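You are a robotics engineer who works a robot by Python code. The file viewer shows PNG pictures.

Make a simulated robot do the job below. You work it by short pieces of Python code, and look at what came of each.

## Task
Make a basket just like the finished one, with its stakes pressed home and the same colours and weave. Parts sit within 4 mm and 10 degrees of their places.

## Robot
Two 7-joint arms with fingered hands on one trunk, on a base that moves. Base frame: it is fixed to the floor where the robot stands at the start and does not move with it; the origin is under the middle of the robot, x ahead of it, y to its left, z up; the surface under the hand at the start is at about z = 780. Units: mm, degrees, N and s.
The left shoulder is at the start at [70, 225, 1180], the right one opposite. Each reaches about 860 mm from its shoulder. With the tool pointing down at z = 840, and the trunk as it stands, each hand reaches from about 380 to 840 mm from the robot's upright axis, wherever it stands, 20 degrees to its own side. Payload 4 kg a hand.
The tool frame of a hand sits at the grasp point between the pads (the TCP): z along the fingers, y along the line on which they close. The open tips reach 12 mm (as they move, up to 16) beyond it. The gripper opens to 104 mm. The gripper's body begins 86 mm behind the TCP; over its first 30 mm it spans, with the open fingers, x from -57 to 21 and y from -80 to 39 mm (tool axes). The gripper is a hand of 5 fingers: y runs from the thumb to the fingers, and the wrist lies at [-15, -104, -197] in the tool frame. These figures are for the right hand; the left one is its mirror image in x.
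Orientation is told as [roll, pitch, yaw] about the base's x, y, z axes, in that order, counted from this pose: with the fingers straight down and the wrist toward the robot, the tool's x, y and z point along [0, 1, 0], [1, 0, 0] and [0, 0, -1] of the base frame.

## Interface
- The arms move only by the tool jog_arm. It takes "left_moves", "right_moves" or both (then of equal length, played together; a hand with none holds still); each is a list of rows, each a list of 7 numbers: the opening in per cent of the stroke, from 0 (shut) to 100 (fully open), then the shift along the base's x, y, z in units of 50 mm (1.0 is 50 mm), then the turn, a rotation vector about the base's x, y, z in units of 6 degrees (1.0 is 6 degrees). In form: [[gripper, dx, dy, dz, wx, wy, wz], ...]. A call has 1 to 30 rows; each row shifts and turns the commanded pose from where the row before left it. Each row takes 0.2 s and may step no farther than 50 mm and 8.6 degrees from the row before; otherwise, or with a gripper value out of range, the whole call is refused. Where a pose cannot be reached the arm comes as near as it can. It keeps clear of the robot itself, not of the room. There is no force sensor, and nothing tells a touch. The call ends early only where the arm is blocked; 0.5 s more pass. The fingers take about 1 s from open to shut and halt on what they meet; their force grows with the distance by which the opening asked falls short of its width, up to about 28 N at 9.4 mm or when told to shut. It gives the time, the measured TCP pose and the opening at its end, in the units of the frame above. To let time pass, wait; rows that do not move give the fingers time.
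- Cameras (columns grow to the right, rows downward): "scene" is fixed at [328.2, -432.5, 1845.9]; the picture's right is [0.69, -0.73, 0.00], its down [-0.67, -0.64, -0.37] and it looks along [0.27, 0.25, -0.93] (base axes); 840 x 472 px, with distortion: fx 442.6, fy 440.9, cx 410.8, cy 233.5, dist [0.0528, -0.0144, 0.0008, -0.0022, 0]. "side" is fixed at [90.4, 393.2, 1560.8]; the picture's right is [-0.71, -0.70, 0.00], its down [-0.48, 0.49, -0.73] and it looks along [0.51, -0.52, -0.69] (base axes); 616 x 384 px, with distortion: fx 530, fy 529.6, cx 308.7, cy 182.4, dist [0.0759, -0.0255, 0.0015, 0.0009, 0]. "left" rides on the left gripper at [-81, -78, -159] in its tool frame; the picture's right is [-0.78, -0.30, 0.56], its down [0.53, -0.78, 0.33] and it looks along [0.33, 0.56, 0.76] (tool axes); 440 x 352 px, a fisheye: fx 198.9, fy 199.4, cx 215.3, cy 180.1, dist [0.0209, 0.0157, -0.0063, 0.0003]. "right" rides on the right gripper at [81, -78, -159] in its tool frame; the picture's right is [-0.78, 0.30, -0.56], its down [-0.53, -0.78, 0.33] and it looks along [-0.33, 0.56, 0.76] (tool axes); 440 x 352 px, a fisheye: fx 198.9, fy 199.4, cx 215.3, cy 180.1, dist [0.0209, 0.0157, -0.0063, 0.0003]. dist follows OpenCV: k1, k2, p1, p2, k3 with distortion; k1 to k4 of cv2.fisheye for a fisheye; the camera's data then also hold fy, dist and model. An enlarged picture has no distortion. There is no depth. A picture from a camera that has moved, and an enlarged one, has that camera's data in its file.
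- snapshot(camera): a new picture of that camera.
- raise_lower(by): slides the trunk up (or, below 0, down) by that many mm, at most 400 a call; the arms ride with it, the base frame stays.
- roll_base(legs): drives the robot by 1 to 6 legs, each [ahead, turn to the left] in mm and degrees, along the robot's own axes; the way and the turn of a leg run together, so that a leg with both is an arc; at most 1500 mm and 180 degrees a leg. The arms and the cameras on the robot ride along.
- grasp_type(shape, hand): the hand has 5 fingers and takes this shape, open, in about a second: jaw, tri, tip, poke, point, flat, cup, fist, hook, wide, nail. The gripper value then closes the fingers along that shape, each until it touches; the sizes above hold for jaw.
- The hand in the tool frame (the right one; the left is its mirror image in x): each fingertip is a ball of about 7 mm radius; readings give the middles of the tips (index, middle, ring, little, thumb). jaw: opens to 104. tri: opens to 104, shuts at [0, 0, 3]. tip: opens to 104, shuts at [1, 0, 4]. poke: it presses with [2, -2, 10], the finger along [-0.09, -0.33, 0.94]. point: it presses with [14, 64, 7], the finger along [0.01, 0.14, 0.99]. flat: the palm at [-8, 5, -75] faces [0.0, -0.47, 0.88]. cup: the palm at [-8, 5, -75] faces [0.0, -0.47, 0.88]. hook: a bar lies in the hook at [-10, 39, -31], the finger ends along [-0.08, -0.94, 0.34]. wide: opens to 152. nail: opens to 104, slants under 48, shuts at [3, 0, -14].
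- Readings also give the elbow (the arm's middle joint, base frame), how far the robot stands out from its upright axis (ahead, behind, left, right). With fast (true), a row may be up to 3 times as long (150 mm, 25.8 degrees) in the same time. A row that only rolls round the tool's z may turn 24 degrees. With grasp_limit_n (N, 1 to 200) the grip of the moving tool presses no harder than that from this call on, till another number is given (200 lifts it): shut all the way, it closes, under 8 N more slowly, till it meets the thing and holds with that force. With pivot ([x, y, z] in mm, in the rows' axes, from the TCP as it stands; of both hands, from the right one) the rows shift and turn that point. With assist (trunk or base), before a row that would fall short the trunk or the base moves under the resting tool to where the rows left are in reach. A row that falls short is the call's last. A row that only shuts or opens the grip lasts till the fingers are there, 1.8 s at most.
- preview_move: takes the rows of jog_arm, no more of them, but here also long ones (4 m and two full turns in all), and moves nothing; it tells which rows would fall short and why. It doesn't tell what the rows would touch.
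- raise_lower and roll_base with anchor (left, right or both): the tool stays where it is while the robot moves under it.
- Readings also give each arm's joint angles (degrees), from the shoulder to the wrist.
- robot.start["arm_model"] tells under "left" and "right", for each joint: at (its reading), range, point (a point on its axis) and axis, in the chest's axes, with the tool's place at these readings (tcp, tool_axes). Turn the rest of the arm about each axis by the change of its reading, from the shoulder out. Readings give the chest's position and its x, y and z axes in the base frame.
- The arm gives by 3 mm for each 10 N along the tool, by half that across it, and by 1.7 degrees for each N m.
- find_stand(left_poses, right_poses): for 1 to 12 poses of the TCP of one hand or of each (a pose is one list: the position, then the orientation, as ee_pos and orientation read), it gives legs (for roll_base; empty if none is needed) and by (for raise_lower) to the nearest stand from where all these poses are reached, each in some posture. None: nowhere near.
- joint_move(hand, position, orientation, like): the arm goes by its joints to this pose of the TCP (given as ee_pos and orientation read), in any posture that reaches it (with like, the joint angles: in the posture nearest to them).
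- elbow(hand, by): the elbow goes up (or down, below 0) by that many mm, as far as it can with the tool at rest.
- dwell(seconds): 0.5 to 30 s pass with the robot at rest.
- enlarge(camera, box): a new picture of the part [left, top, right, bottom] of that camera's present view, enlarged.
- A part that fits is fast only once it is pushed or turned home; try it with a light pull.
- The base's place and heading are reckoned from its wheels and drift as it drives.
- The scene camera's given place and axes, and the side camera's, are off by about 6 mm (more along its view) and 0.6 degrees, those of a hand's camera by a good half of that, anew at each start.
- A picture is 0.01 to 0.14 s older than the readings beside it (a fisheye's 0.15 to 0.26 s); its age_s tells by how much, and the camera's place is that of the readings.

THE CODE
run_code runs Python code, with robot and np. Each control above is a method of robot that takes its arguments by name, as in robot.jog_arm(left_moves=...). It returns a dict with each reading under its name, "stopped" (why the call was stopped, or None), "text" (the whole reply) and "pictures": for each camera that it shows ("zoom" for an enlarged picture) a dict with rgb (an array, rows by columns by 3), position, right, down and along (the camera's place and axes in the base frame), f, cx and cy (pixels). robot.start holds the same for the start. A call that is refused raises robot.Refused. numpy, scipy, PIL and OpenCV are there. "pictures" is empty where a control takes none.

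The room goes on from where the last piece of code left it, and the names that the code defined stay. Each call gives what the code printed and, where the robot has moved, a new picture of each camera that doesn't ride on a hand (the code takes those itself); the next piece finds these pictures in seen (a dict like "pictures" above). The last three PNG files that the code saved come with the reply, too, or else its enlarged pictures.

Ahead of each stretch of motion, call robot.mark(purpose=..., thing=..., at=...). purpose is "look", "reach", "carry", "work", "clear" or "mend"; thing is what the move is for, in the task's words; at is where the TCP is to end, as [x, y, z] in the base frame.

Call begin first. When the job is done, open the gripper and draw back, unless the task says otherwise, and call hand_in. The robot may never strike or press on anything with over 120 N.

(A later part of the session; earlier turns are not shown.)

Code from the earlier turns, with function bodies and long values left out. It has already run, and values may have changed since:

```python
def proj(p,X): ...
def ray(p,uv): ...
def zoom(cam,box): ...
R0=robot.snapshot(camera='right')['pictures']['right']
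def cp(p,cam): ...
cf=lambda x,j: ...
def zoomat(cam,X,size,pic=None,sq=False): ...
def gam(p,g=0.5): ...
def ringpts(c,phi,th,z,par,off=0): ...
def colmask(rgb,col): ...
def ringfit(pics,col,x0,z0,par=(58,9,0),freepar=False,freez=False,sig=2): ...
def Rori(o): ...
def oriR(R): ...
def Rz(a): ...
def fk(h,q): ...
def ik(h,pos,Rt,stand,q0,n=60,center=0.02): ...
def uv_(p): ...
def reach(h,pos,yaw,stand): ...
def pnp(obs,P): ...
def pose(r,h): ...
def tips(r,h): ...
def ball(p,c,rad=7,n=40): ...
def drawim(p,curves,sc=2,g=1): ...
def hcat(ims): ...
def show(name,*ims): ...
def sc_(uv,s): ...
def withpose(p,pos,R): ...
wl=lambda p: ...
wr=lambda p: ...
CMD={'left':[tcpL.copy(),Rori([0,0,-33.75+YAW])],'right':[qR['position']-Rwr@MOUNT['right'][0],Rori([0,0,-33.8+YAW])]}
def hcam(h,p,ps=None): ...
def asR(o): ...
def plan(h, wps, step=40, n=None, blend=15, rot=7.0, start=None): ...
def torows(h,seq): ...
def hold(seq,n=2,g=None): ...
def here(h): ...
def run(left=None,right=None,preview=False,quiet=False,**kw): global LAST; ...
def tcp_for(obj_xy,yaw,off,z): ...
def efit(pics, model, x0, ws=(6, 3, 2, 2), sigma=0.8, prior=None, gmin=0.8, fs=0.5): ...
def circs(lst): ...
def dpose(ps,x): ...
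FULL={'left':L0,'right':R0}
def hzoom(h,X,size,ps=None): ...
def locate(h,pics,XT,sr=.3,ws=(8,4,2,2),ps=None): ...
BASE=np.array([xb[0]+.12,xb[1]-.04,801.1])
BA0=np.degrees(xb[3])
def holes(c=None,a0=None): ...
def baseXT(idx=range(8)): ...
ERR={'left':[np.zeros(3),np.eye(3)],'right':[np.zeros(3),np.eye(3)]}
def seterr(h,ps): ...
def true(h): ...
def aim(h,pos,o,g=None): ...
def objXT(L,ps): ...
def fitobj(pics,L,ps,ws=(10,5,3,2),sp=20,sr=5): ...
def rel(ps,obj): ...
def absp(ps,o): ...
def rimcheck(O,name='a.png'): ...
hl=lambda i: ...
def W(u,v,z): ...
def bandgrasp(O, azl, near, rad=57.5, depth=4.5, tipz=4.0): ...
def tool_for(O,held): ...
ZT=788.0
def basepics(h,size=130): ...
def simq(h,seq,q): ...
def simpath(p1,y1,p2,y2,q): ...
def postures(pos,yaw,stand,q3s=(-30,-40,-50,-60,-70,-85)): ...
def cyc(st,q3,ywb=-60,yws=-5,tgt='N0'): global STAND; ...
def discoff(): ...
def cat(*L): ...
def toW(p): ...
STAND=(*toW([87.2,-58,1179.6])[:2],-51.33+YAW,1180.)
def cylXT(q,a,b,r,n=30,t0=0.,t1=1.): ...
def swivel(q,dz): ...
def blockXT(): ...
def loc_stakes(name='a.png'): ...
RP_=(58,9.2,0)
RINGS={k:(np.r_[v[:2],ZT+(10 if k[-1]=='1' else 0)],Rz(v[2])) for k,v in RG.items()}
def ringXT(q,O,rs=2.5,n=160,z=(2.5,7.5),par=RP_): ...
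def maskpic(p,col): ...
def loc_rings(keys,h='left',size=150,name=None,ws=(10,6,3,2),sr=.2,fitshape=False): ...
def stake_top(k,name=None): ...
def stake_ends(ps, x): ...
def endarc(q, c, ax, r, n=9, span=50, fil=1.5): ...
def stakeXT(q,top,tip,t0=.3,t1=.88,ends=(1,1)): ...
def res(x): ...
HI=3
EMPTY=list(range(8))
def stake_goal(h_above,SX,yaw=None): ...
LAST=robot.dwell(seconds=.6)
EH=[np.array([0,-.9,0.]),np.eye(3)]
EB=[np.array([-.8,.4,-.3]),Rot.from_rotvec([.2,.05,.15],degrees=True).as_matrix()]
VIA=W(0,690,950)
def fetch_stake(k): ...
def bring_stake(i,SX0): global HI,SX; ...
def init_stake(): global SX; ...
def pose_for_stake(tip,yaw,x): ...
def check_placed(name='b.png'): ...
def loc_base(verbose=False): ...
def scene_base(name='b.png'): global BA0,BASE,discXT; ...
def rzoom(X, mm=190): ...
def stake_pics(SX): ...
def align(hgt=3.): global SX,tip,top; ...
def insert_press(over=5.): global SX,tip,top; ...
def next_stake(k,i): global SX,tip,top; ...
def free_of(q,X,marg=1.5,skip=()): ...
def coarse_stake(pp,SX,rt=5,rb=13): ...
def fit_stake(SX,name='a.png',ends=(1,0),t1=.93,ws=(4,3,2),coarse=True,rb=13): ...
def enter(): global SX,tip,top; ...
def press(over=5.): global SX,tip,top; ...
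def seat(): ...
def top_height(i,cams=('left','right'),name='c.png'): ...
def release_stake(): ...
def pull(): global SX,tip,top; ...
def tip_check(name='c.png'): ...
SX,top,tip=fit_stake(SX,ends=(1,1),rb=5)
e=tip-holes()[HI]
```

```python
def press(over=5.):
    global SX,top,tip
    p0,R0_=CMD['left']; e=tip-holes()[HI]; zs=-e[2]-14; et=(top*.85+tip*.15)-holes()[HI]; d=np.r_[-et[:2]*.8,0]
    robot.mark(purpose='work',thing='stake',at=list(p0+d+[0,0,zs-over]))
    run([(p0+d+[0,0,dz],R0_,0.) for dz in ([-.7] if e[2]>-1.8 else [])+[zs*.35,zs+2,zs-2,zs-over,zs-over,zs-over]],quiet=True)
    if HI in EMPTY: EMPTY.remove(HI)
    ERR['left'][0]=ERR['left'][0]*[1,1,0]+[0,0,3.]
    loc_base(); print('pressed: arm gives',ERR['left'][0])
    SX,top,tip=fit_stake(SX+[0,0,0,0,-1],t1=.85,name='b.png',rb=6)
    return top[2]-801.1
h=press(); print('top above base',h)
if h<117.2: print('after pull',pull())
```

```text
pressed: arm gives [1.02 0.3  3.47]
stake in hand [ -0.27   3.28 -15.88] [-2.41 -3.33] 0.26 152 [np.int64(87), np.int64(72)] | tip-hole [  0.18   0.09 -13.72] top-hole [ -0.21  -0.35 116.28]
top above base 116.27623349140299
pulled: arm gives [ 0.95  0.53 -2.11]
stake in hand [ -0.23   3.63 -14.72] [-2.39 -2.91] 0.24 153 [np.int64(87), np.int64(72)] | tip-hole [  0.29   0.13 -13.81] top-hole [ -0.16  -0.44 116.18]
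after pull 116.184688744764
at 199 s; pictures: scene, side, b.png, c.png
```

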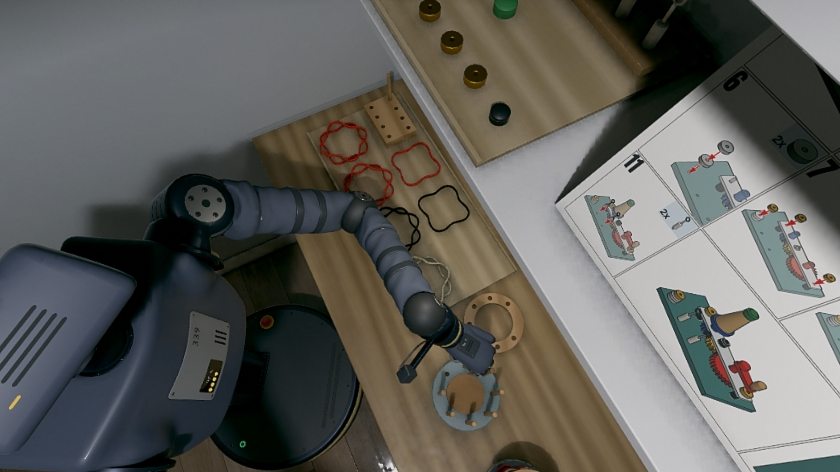

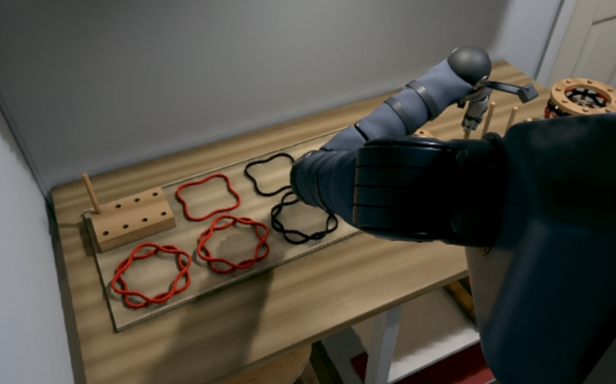

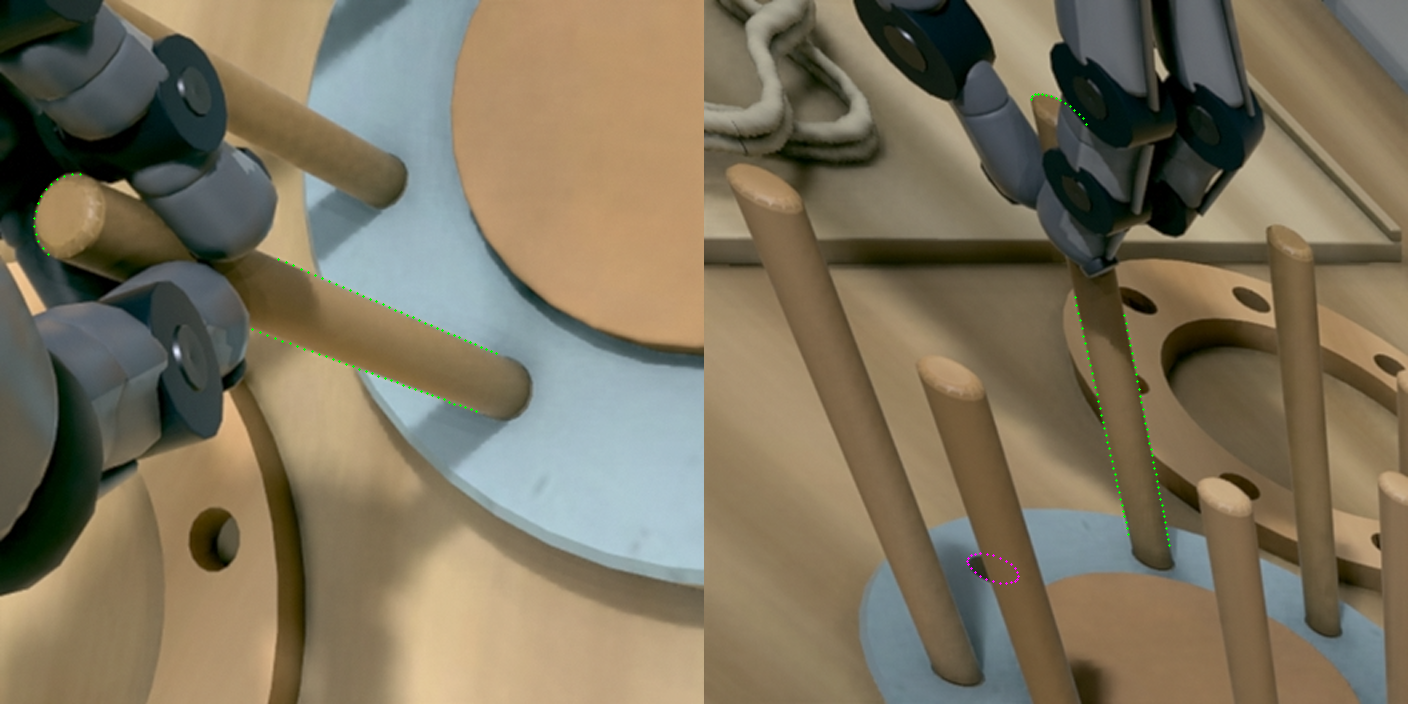

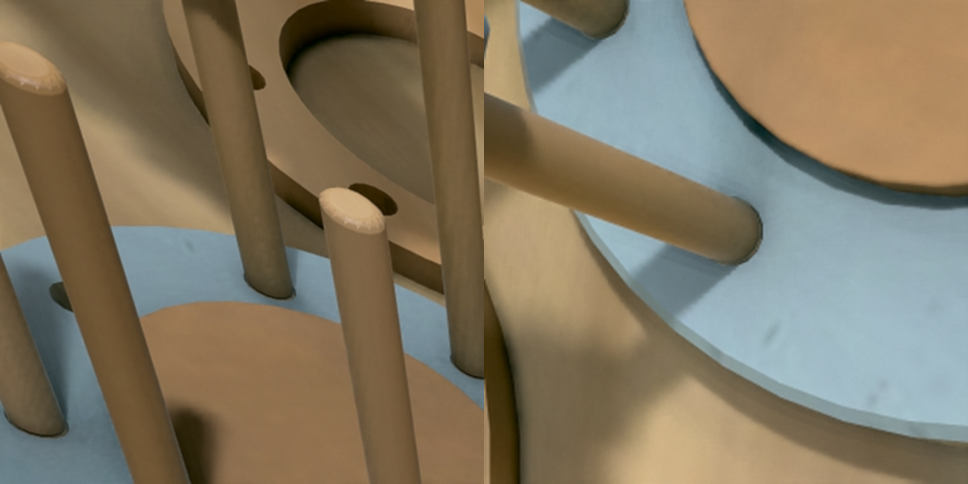

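```python
next_stake('F0',7)
```

```text
left rows 27 t 206.7 cmd [882.06 165.84 905.3 ] read-cmd [0.36 0.23 0.28] ori [-0.3, 0.3, -6.0] w 0.0 elbow [490.7, 249.5, 1020.2] q [-23.7, 56.6, 53.3, 82.4, 48.6, -71.4, 10.4]
elbow uv [393.17 383.07] [[-8.7, 7.4, 4.7], [8.6, 5.1, 2.7], [1.0, -9.0, 2.9]]
base moved [ 0.46 -0.51 -0.55] 0.27 154
disc off [-1.58  1.01] 0.43 111
tops off [[0.0, 0.4], [-0.1, -0.0], [0.1, 0.2], [-0.7, -0.1], [0.1, -0.2], [-0.0, 0.0], [-0.1, 0.1]]
clearance 43.91262924274544
left rows 28 t 212.4 cmd [ 439.47 -448.58  927.64] read-cmd [ 1.73 -0.46  3.24] ori [-0.8, -3.4, -76.2] w 0.5 elbow [536.4, -86.6, 968.2] q [45.5, 21.1, -48.0, 113.0, 30.3, -88.4, 34.6]
[[-9.1, 7.3, 5.0], [9.4, 5.7, 2.5], [-0.7, -8.4, 2.6]]
left err [ 0.84 -0.9   3.33] [ 0.24 -0.05 -0.15] 0.25 339
right err [-0.94 -0.24 -0.66] [-0.03 -0.09  0.01] 0.23 355
stake in hand [ -1.81   1.3  -12.69] [ 3.09 -3.36] 0.14 105 [np.int64(87), np.int64(24)] | tip-hole [ 5.01  1.38 12.81] top-hole [ -0.09   0.35 142.71]
at 212 s; pictures: scene, side, b.png, a.png
```

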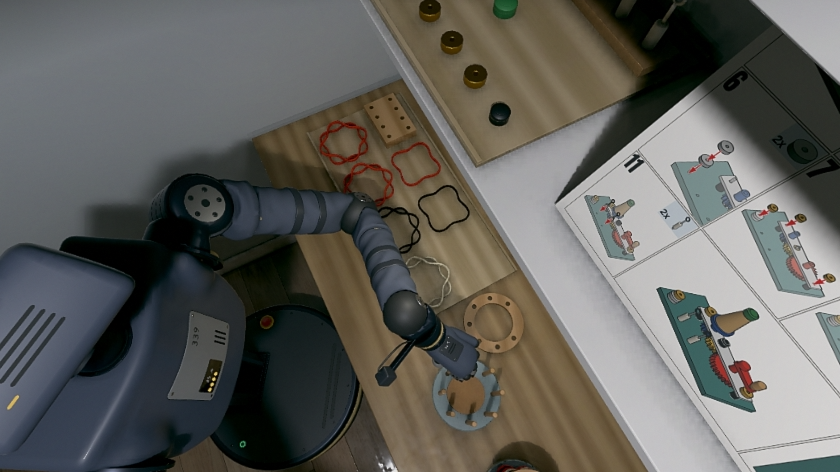

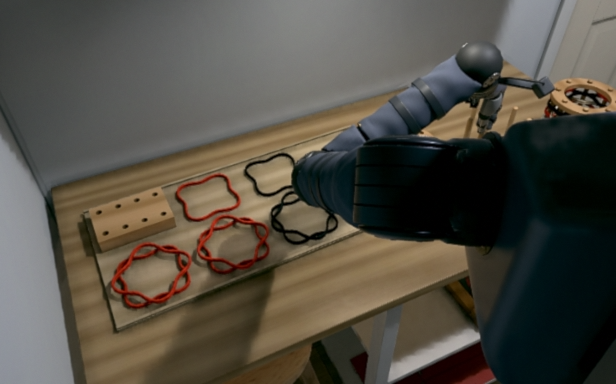

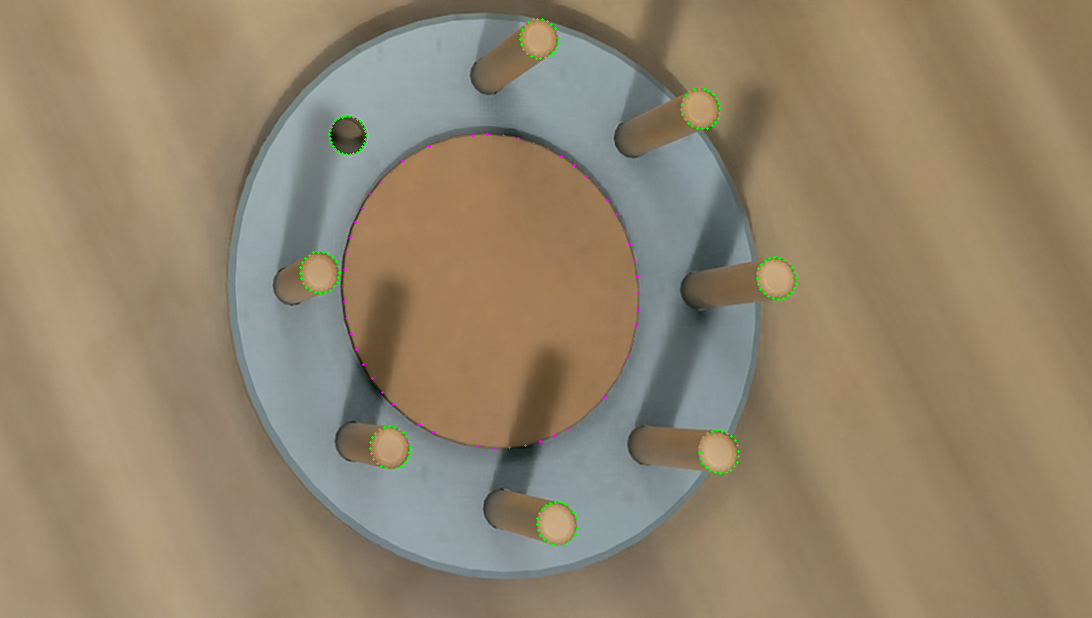

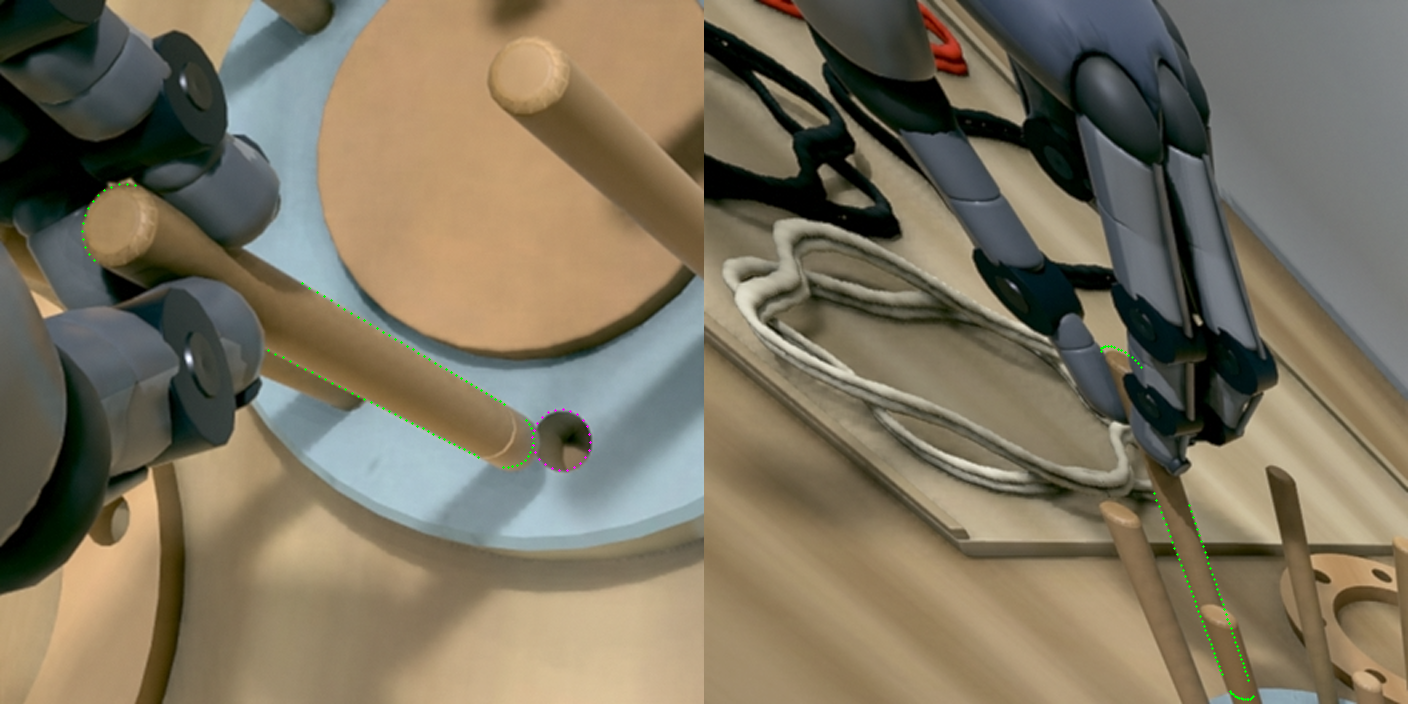

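```python
def rzoom(X,mm=190):
    t=true('right'); q=hcam('right',R0,t); D=np.linalg.norm(X-q['position']); size=mm/D*199; u0=proj(hcam('right',FULL['right'],t),X)[0]; best=None
    for sc,du in [(1,(0,0)),(.85,(0,0)),(.85,(4,0)),(.85,(0,4)),(.7,(0,0)),(.85,(-4,0)),(.85,(0,-4)),(.55,(0,0)),(.4,(0,0))]:
        s=size*sc/2; u=np.clip(u0+du,[s,s],[440-s,352-s]); z=zoom('right',[u[0]-s,u[1]-s,u[0]+s,u[1]+s]); qz=hcam('right',z,t); uu=proj(qz,X)[0]
        w=np.linalg.norm(np.cross(ray(qz,[0,220])[0],ray(qz,[439,220])[0]))*D
        if w<mm*1.35 and np.abs(uu-220).max()<70: return z
        c=w/mm+np.abs(uu-220).max()/100
        if best is None or c<best[0]: best=(c,z)
    return best[1]
print(proj(hcam('right',FULL['right'],true('right')),np.array([top,tip])))
SX,top,tip=fit_stake(SX,rb=6); qq=tip_check()
```

```text
[[58.75 10.82]
 [56.91 60.09]]
stake in hand [ -1.47   1.74 -11.87] [ 2.75 -3.78] 0.19 110 [np.int64(87), np.int64(25)] | tip-hole [ 4.63  1.69 11.99] top-hole [  0.5   -0.07 141.92]
at 212 s; pictures: a.png, c.png
```

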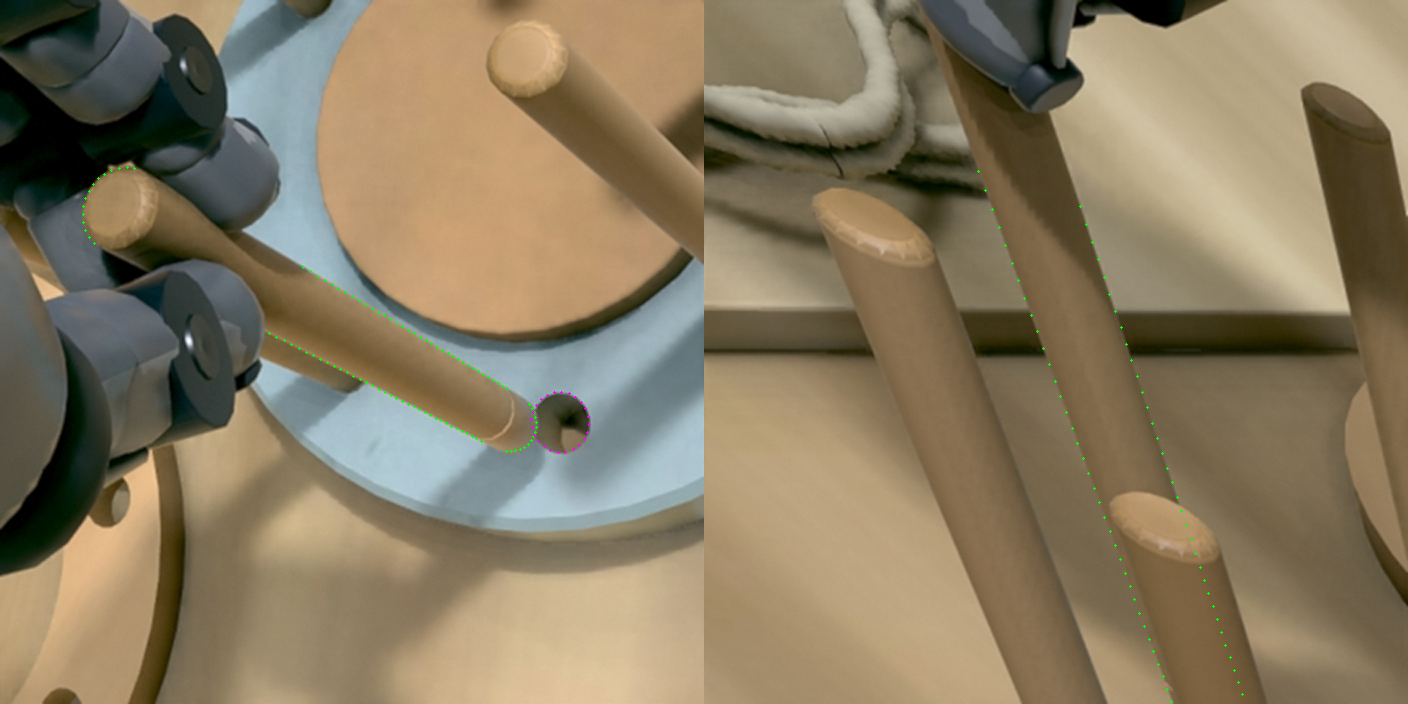

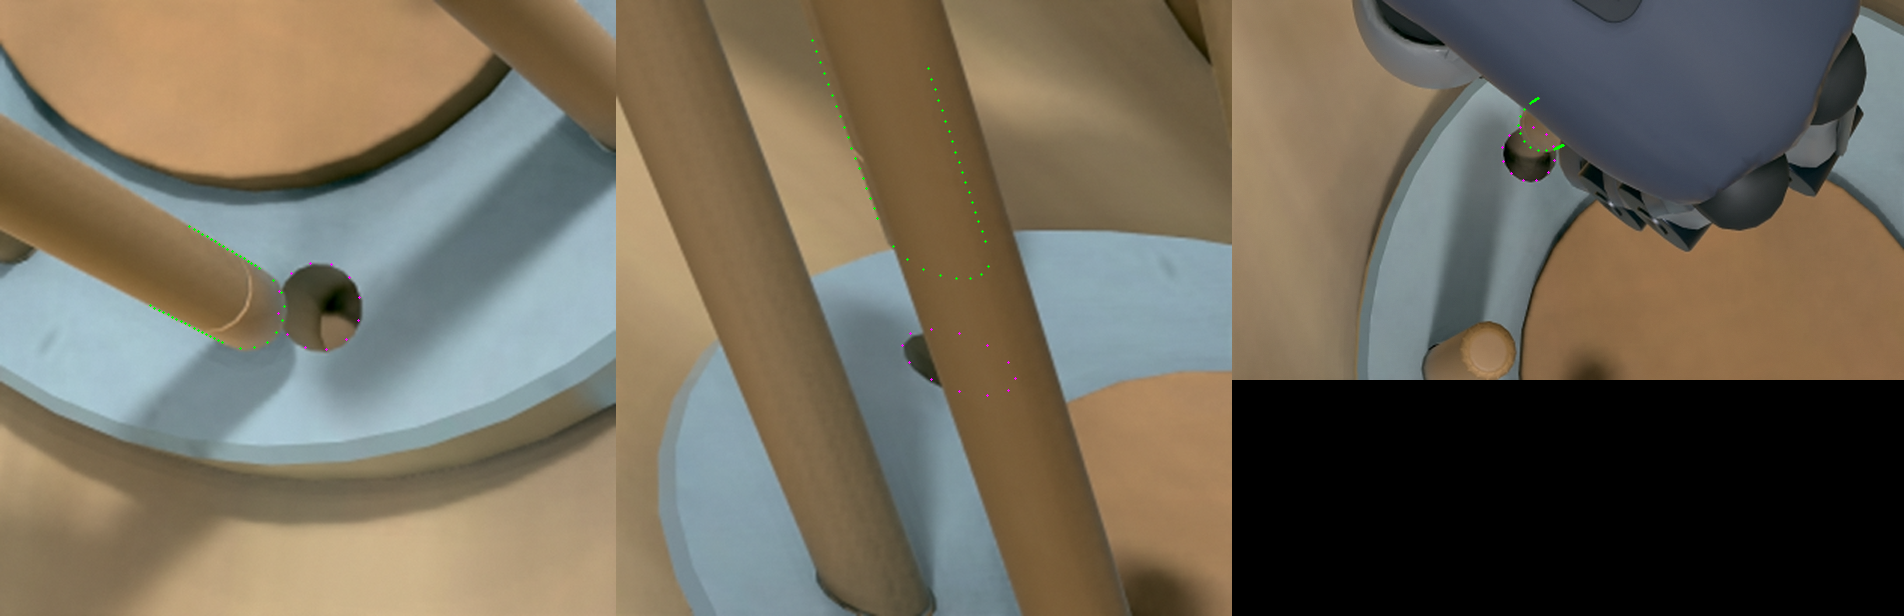

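```python
align(4.5); qq=tip_check()
```

```text
stake in hand [ -1.77   1.52 -12.42] [ 2.96 -3.67] 0.18 123 [np.int64(87), np.int64(43)] | tip-hole [-0.13  0.23  4.62] top-hole [ -0.05  -0.21 134.62]
at 214 s; pictures: scene, side, a.png, c.png
```

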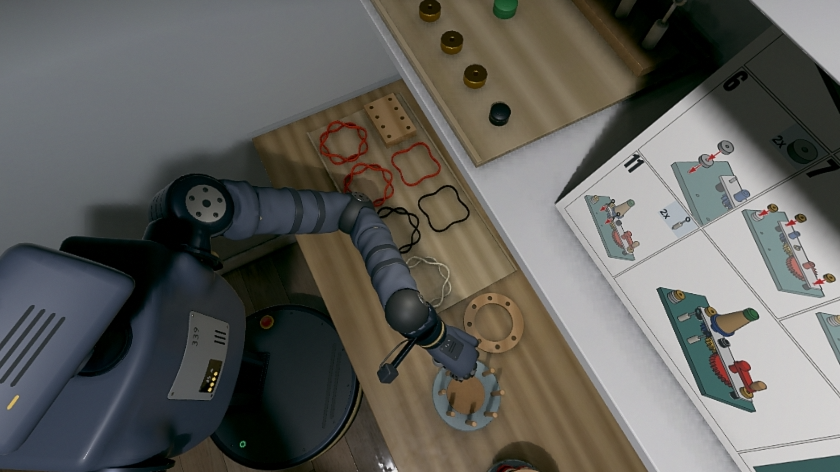

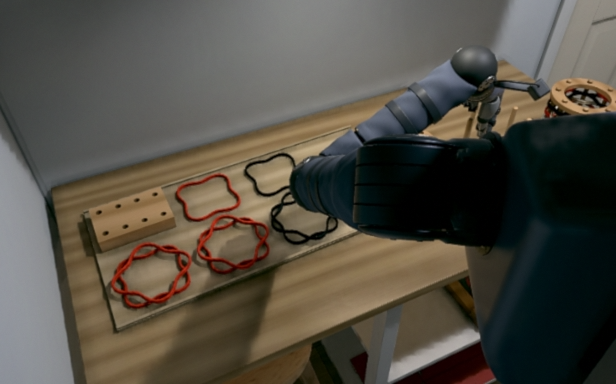

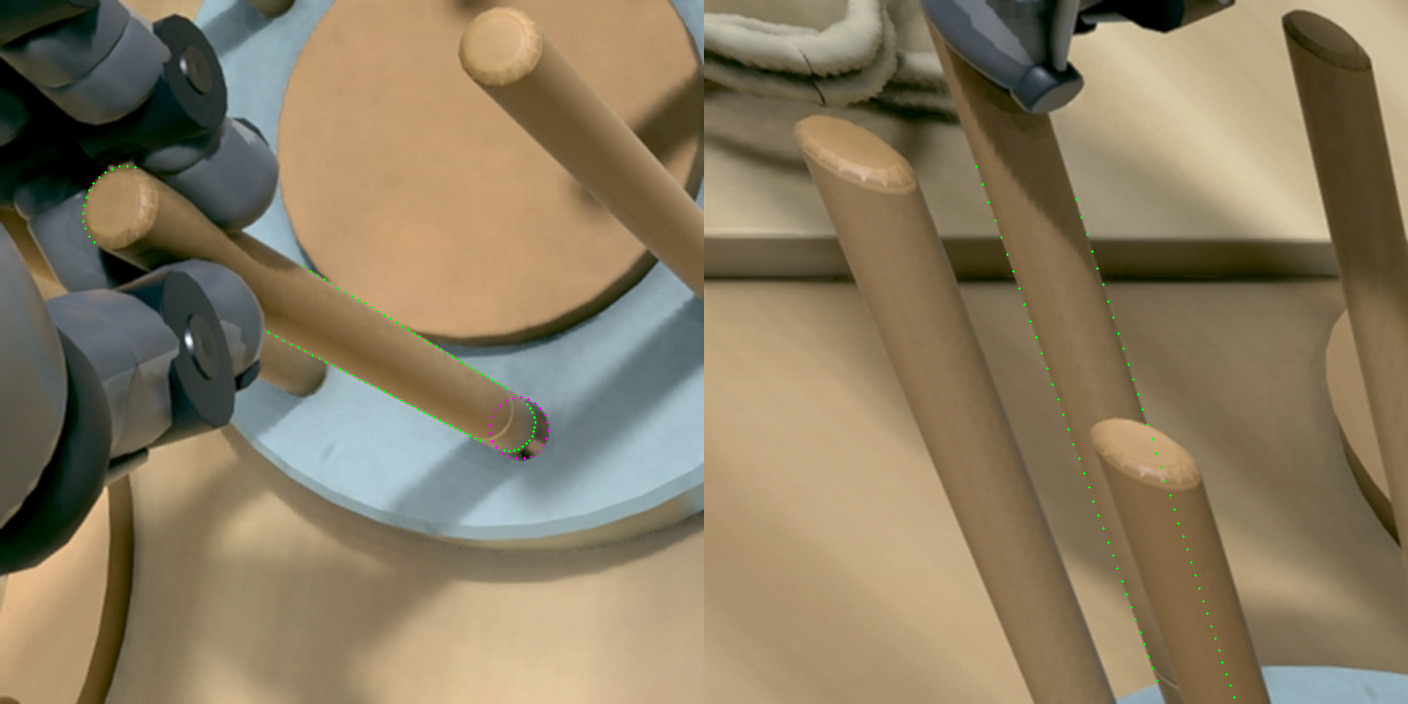

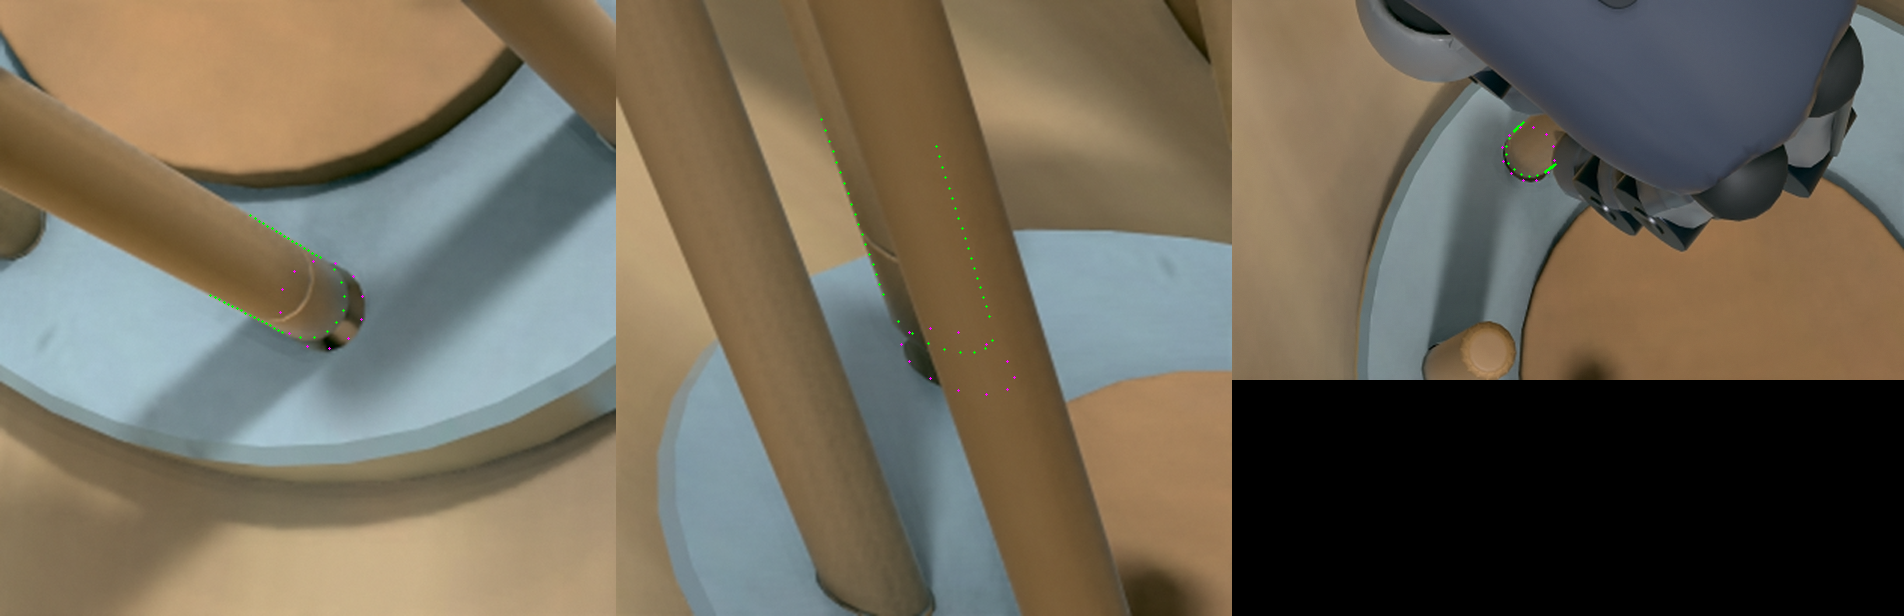

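```python
print(ERR['left'][0]); seat(); print(ERR['left'][0])
```

```text
[ 1.14 -1.2   2.89]
stake in hand [ -1.54   1.84 -11.86] [ 3.1  -3.61] 0.14 121 [np.int64(87), np.int64(38)] | tip-hole [-0.26  0.62 -5.44] top-hole [ -0.56   0.11 124.56]
tip depth -5.43914336306193
pressed: arm gives [-0.04 -0.49  5.2 ]
stake in hand [ -1.     2.33 -12.17] [ 2.69 -4.5 ] 0.18 83 [np.int64(87), np.int64(0)] | tip-hole [ -0.43   0.73 -14.46] top-hole [  0.32  -0.52 115.53]
top above base 115.52894727057549
pulled: arm gives [-0.77 -0.31  0.63]
stake in hand [-0.13  2.52 -8.8 ] [ 2.83 -3.85] 0.21 81 [np.int64(87), np.int64(0)] | tip-hole [  0.17   0.27 -14.08] top-hole [  0.41  -0.2  115.92]
after pull 115.91608119068644
[-0.77 -0.31  0.63]
at 217 s; pictures: scene, side, a.png, b.png, c.png
```

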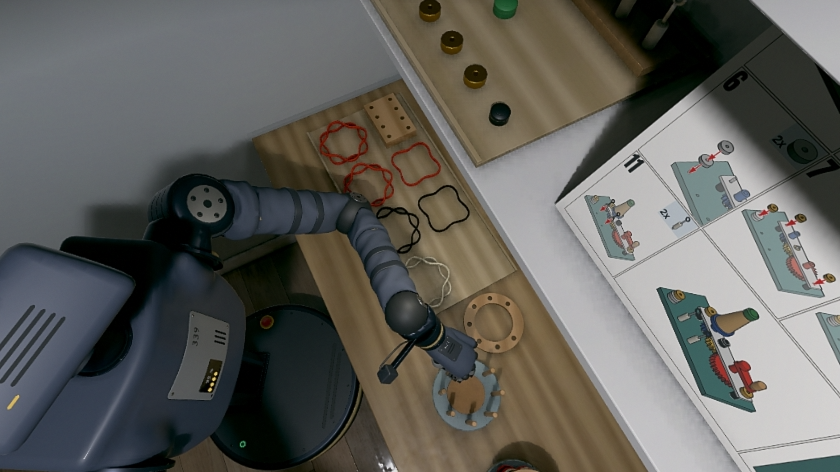

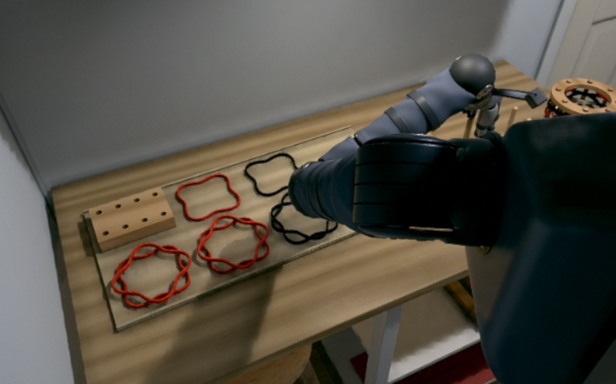

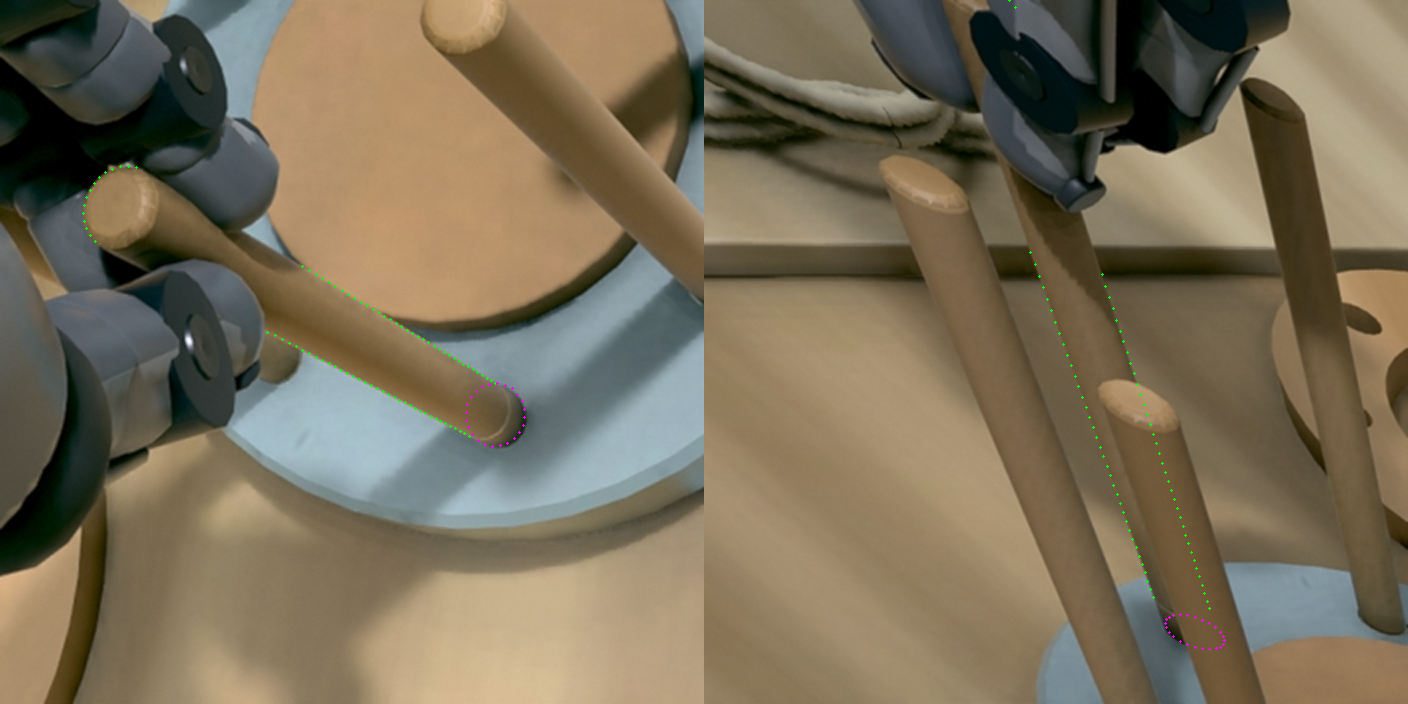

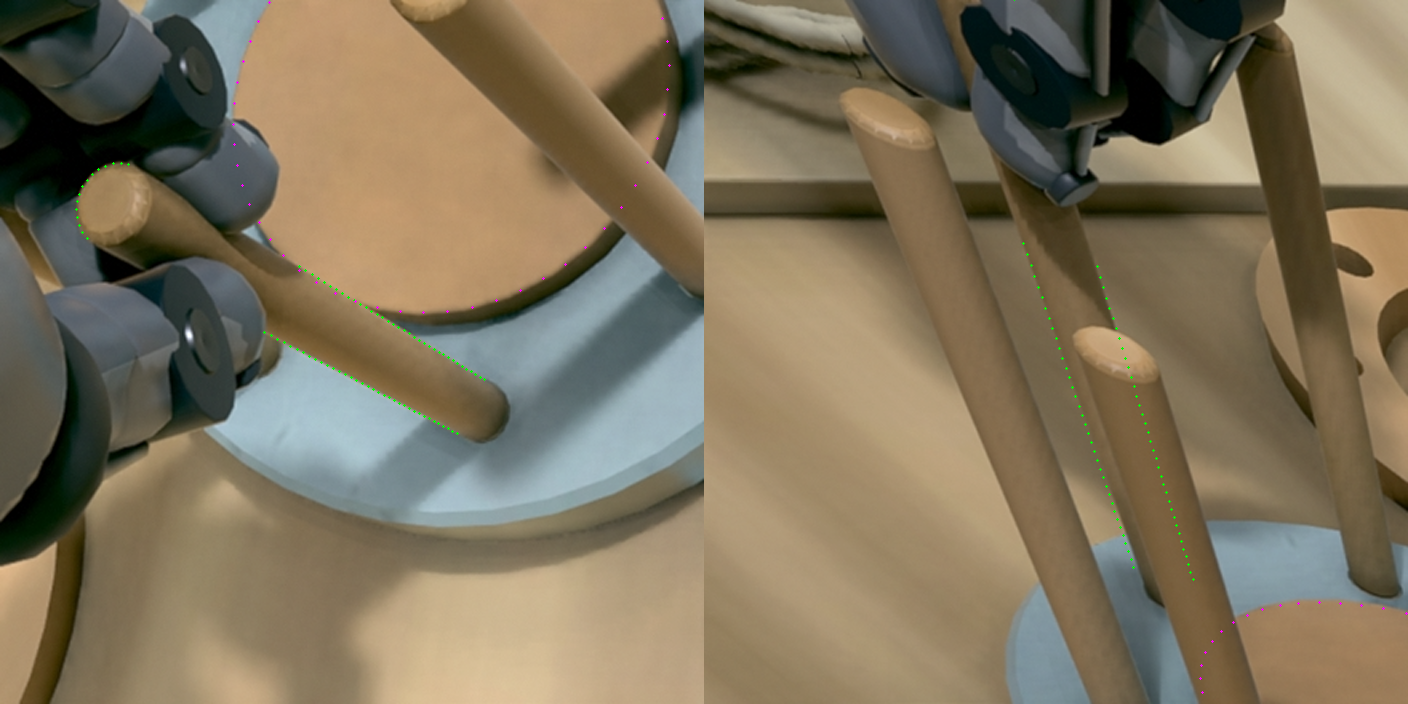

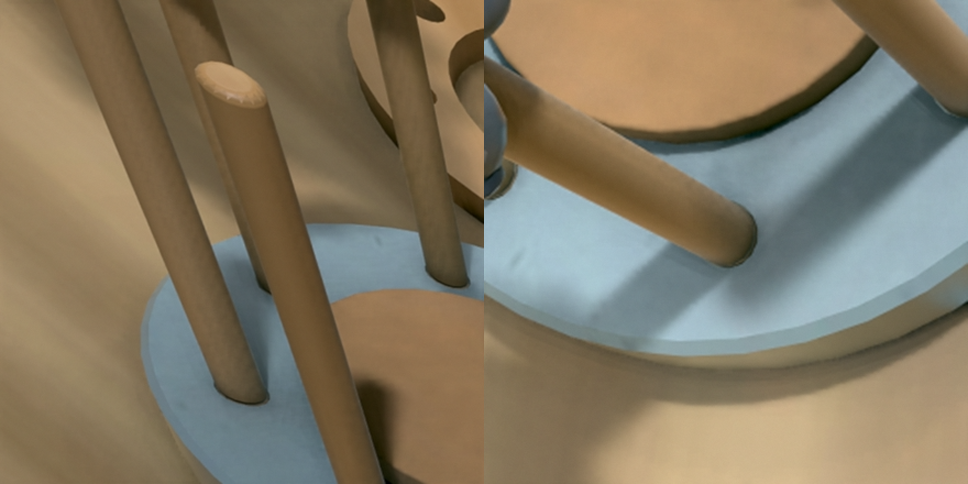

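```python
print(robot.start['arm_model']['left']); print(STAND, EH, EB, VIA)
print({k:(v[0].round(1),np.round(np.degrees(np.arctan2(v[1][1,0],v[1][0,0])),1)) for k,v in RINGS.items()})
```

```text
{'at': [58.31, 9.83, -32.44, 102.63, 21.23, -114.65, 37.49], 'range': [[-66.0, 170.0], [-23.0, 147.0], [-147.0, 147.0], [2.0, 144.0], [-164.0, 164.0], [-115.0, 115.0], [-172.0, 172.0]], 'point': [[69.8, 155.2, 0.1], [69.8, 225.2, 0.0], [152.8, 242.1, -51.2], [356.9, 270.9, -157.3], [407.8, 217.1, -88.4], [476.4, 100.5, 73.3], [509.5, 100.5, 29.4]], 'axis': [[0.0, -1.0, 0.0001], [0.5252, 0.0001, 0.851], [-0.8385, -0.1707, 0.5175], [-0.1591, -0.8316, -0.532], [-0.3252, 0.553, -0.7671], [-0.4859, -0.7936, -0.3661], [-0.6018, 0.0, 0.7987]], 'slides': [False, False, False, False, False, False, False], 'tcp': [580.8, 85.5, -123.9], 'tool_axes': [[-0.0002, 1.0, -0.0001], [1.0, 0.0002, -0.0001], [-0.0001, -0.0001, -1.0]]}
(np.float64(87.6778385666043), np.float64(-59.34125132453454), -50.48, 1180.0) [array([ 0. , -0.9,  0. ]), array([[1., 0., 0.],
       [0., 1., 0.],
       [0., 0., 1.]])] [array([-0.8,  0.4, -0.3]), array([[ 1., -0.,  0.],
       [ 0.,  1., -0.],
       [-0.,  0.,  1.]])] [ 655.59 -215.17  950.  ]
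{'Rs': (array([790.6, -23.6, 788. ]), np.float64(26.8)), 'Ks': (array([ 743.1, -167.9,  788. ]), np.float64(26.8)), 'W0': (array([ 559.2, -267.5,  788. ]), np.float64(26.9)), 'W1': (array([ 559.1, -267.5,  798. ]), np.float64(-18.2)), 'K0': (array([ 607.2, -119.5,  788. ]), np.float64(26.8)), 'K1': (array([ 607.2, -119.4,  798. ]), np.float64(-18.2)), 'Ra0': (array([653.7,  21.2, 788. ]), np.float64(26.8)), 'Ra1': (array([653.7,  21.3, 798. ]), np.float64(-18.2)), 'Rb0': (array([701. , 166.3, 788. ]), np.float64(26.8)), 'Rb1': (array([701. , 166.3, 798. ]), np.float64(-18.0))}
at 217 s; pictures: none, as the robot has not moved
```

```python
print(RP_)
def yawof(R): return np.degrees(np.arctan2(R[1,0],R[0,0]))
def ringgrip(c,lobe,yaw,a0=2.,n0=0.,zt=11.):
    # far-band pinch at an inflection; returns the TCP and the chirality (+1: the lobe lies toward +x of the tool)
    ch=1 if abs((yaw-(lobe-54.9)+45)%90-45)<6 else -1
    th=yaw+ch*32.4; P=np.r_[c[:2],0]+58*np.array([np.cos(np.radians(th)),np.sin(np.radians(th)),0]); R=asR(yaw)
    return P+R@[ch*a0,n0,0]+[0,0,c[2]+zt],ch
q0=np.array(LAST['left_joint angles']); p0=CMD['left'][0]
def trip(wps,q,start):
    s=plan('left',wps,start=start); o=simq('left',s,q); Q=np.array([x[0] for x in o]); E=np.array([x[1] for x in o]); return s,Q,E
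for k,ys in (('Rs',(-27.7,-8.7)),('Ks',(-27.7,-8.7)),('W1',(-72.7,-53.7,17.3)),('W0',(-27.7,-8.7)),('K1',(-72.7,-53.7,17.3)),('K0',(-27.7,-8.7)),('Ra1',(-72.7,-53.7,17.3)),('Ra0',(-27.7,-8.7)),('Rb1',(-53.7,17.3,36.3)),('Rb0',(-27.7,-8.7))):
    for y in ys:
        g,ch=ringgrip(RINGS[k][0],yawof(RINGS[k][1]),y)
        s,Q,E=trip([(p0+[0,0,40],None,None),(g+[0,0,70],y,None),(g,y,None)],q0,(p0,CMD['left'][1],0))
        wr=g+asR(y)@[15,-104,-197]
        print(k,y,ch,'tcp',g.round(0),'q',Q[-1].round(0),'q4max',Q[:,3].max().round(0),'q6min',Q[:,5].min().round(0),'elbow uvz',uv_(E[-1]).round(0),E[-1][2].round(0),'umax',max(uv_(e)[0] for e in E).round(0),'wrist u',uv_(wr)[0].round(0))
print()
for lobe,ys in ((BA0,(-12.1,-102.1,-82.3)),(BA0-45,(-57.1,-37.3))):
    for y in ys:
        g,ch=ringgrip(np.r_[BASE[:2],880],lobe,y)
        s,Q,E=trip([(p0+[0,0,40],None,None),(g+[0,0,50],y,None),(g,y,None)],q0,(p0,CMD['left'][1],0))
        print('base',round(lobe,1),y,ch,'tcp',g.round(0),'q',Q[-1].round(0),'elbow',E[-1].round(0))
```

```text
(58, 9.2, 0)
Rs -27.7 1 tcp [849. -17. 799.] q [-19.  70.   8.  86.  57. -43.  24.] q4max 125.0 q6min -90.0 elbow uvz [396. 433.] 1069.0 umax 406.0 wrist u 281.0
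Rs -8.7 -1 tcp [834. -64. 799.] q [ -3.  64.  -4.  93.  34. -61.  56.] q4max 124.0 q6min -91.0 elbow uvz [368. 450.] 1034.0 umax 382.0 wrist u 197.0
Ks -27.7 1 tcp [ 802. -161.  799.] q [ 12.  59. -17.  93.  36. -59.  41.] q4max 120.0 q6min -89.0 elbow uvz [331. 476.] 1011.0 umax 340.0 wrist u 129.0
Ks -8.7 -1 tcp [ 787. -208.  799.] q [ 22.  48. -23.  93.  19. -77.  61.] q4max 118.0 q6min -91.0 elbow uvz [272. 495.] 976.0 umax 275.0 wrist u 45.0
W1 -72.7 1 tcp [ 605. -304.  809.] q [ 22.  49. -34. 109.  43. -61.  16.] q4max 118.0 q6min -88.0 elbow uvz [276. 496.] 980.0 umax 276.0 wrist u -7.0
W1 -53.7 -1 tcp [ 561. -327.  809.] q [ 23.  41. -40. 115.  22. -76.  44.] q4max 121.0 q6min -90.0 elbow uvz [235. 490.] 949.0 umax 235.0 wrist u -63.0
W1 17.3 1 tcp [ 596. -221.  809.] q [  17.   32.  -32.  117.   -1. -119.   94.] q4max 126.0 q6min -129.0 elbow uvz [210. 455.] 912.0 umax 210.0 wrist u -73.0
W0 -27.7 1 tcp [ 618. -261.  799.] q [ 16.  45. -33. 117.  14. -84.  64.] q4max 124.0 q6min -95.0 elbow uvz [269. 472.] 953.0 umax 269.0 wrist u -23.0
W0 -8.7 -1 tcp [ 603. -308.  799.] q [  25.   31.  -39.  108.    3. -101.   78.] q4max 119.0 q6min -110.0 elbow uvz [185. 483.] 925.0 umax 185.0 wrist u -107.0
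K1 -72.7 1 tcp [ 653. -156.  809.] q [-10.  79. -15. 114.  63. -35.   9.] q4max 126.0 q6min -89.0 elbow uvz [393. 460.] 1110.0 umax 394.0 wrist u 149.0
K1 -53.7 -1 tcp [ 609. -178.  809.] q [ -7.  68. -17. 126.  32. -55.  45.] q4max 133.0 q6min -90.0 elbow uvz [379. 446.] 1050.0 umax 385.0 wrist u 93.0
K1 17.3 1 tcp [644. -73. 809.] q [ -13.   53.   -6.  128.   12. -103.   95.] q4max 139.0 q6min -113.0 elbow uvz [359. 401.] 980.0 umax 360.0 wrist u 83.0
K0 -27.7 1 tcp [ 666. -113.  799.] q [-23.  69.  -3. 123.  24. -61.  67.] q4max 134.0 q6min -92.0 elbow uvz [399. 423.] 1063.0 umax 406.0 wrist u 132.0
K0 -8.7 -1 tcp [ 651. -160.  799.] q [  1.  54. -20. 122.  14. -88.  78.] q4max 131.0 q6min -99.0 elbow uvz [334. 440.] 981.0 umax 336.0 wrist u 49.0
Ra1 -72.7 1 tcp [700. -16. 809.] q [-18. 112. -42. 105.  46.  15.  41.] q4max 131.0 q6min -89.0 elbow uvz [362. 488.] 1279.0 umax 393.0 wrist u 297.0
Ra1 -53.7 -1 tcp [656. -38. 809.] q [-57.  59.  36. 121.  55. -42.  11.] q4max 137.0 q6min -90.0 elbow uvz [435. 327.] 1079.0 umax 438.0 wrist u 241.0
Ra1 17.3 1 tcp [691.  67. 809.] q [-45.  45.  33. 125.  18. -81.  75.] q4max 144.0 q6min -100.0 elbow uvz [407. 285.] 1009.0 umax 415.0 wrist u 231.0
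Ra0 -27.7 1 tcp [712.  28. 799.] q [-49.  48.  38. 116.  43. -51.  26.] q4max 137.0 q6min -91.0 elbow uvz [419. 292.] 1031.0 umax 427.0 wrist u 281.0
Ra0 -8.7 -1 tcp [697. -19. 799.] q [-41.  56.  22. 122.  23. -67.  65.] q4max 138.0 q6min -94.0 elbow uvz [413. 342.] 1031.0 umax 419.0 wrist u 197.0
Rb1 -53.7 -1 tcp [703. 107. 809.] q [-52.  41.  54. 104.  81. -57. -35.] q4max 139.0 q6min -90.0 elbow uvz [413. 249.] 1024.0 umax 426.0 wrist u 394.0
Rb1 17.3 1 tcp [738. 212. 809.] q [-50.  36.  55. 109.  31. -65.  47.] q4max 146.0 q6min -96.0 elbow uvz [399. 231.] 1004.0 umax 419.0 wrist u 384.0
Rb1 36.3 -1 tcp [760. 169. 809.] q [-40.  44.  43. 108.  21. -82.  73.] q4max 143.0 q6min -100.0 elbow uvz [399. 296.] 997.0 umax 410.0 wrist u 321.0
Rb0 -27.7 1 tcp [760. 173. 799.] q [-53.  43.  54.  96.  70. -48. -12.] q4max 139.0 q6min -91.0 elbow uvz [419. 259.] 1033.0 umax 429.0 wrist u 433.0
Rb0 -8.7 -1 tcp [744. 126. 799.] q [-50.  41.  48. 109.  41. -55.  30.] q4max 141.0 q6min -93.0 elbow uvz [410. 258.] 1016.0 umax 423.0 wrist u 350.0

base 42.7 -12.1 1 tcp [ 491. -488.  891.] q [  49.    2.  -50.   85.    0. -112.   79.] elbow [ 466. -172.  974.]
base 42.7 -102.1 1 tcp [ 458. -565.  891.] q [ 57.   9. -50.  73.  51. -70.  -6.] elbow [ 512. -165. 1011.]
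base 42.7 -82.3 -1 tcp [ 410. -563.  891.] q [ 53.   5. -54.  83.  31. -77.  25.] elbow [ 488. -172.  992.]
base -2.3 -57.1 1 tcp [ 490. -533.  891.] q [ 51.   9. -51.  86.  20. -85.  43.] elbow [ 504. -150.  986.]
base -2.3 -37.3 -1 tcp [ 455. -566.  891.] q [ 54.  -3. -53.  74.   8. -94.  62.] elbow [ 455. -203.  999.]
at 217 s; pictures: none, as the robot has not moved
```

```python
def ring_fixed(k,name=None,cams=('scene','side')):
    O=RINGS[k]; qs=[cp(zoomat(c,O[0],100 if c=='scene' else 130),c[0] if c=='scene' else 'd') for c in cams]; ms=[maskpic(q,k[0]) for q in qs]
    P=lambda x:(O[0]+[x[0],x[1],0],Rz(x[2])@O[1])
    x,e,n=efit(ms,lambda x,j:(qs[j],*ringXT(qs[j],P(x))),np.zeros(3),(8,4,2),gmin=2 if k[0]!='W' else .8); print(k,'moved',x,e,n)
    return P(x),qs
ims=[]
for k in ('Rs','Ks'):
    O,qs=ring_fixed(k); RINGS[k]=O; g,ch=ringgrip(O[0],yawof(O[1]),yawof(O[1])-54.9); R=asR(yawof(O[1])-54.9)
    tips=cat(*[circs([(g+R@np.array(t),7,24)]) for t in ((-8.5,15.5,4),(9,15.5,4),(0,-16.5,3))])[0]
    rail=np.array([W(u,831,ZT+3) for u in np.arange(-100,330,5)])
    ims.append(drawim(qs[0],[ringXT(qs[0],O)[0][::2],tips,rail],1.1,.8))
show('a.png',*ims)
```

```text
Rs moved [ 0.03  0.67 -0.02] 0.72 422
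Ks moved [-0.19  0.29  0.12] 0.76 341
at 217 s; pictures: a.png
```

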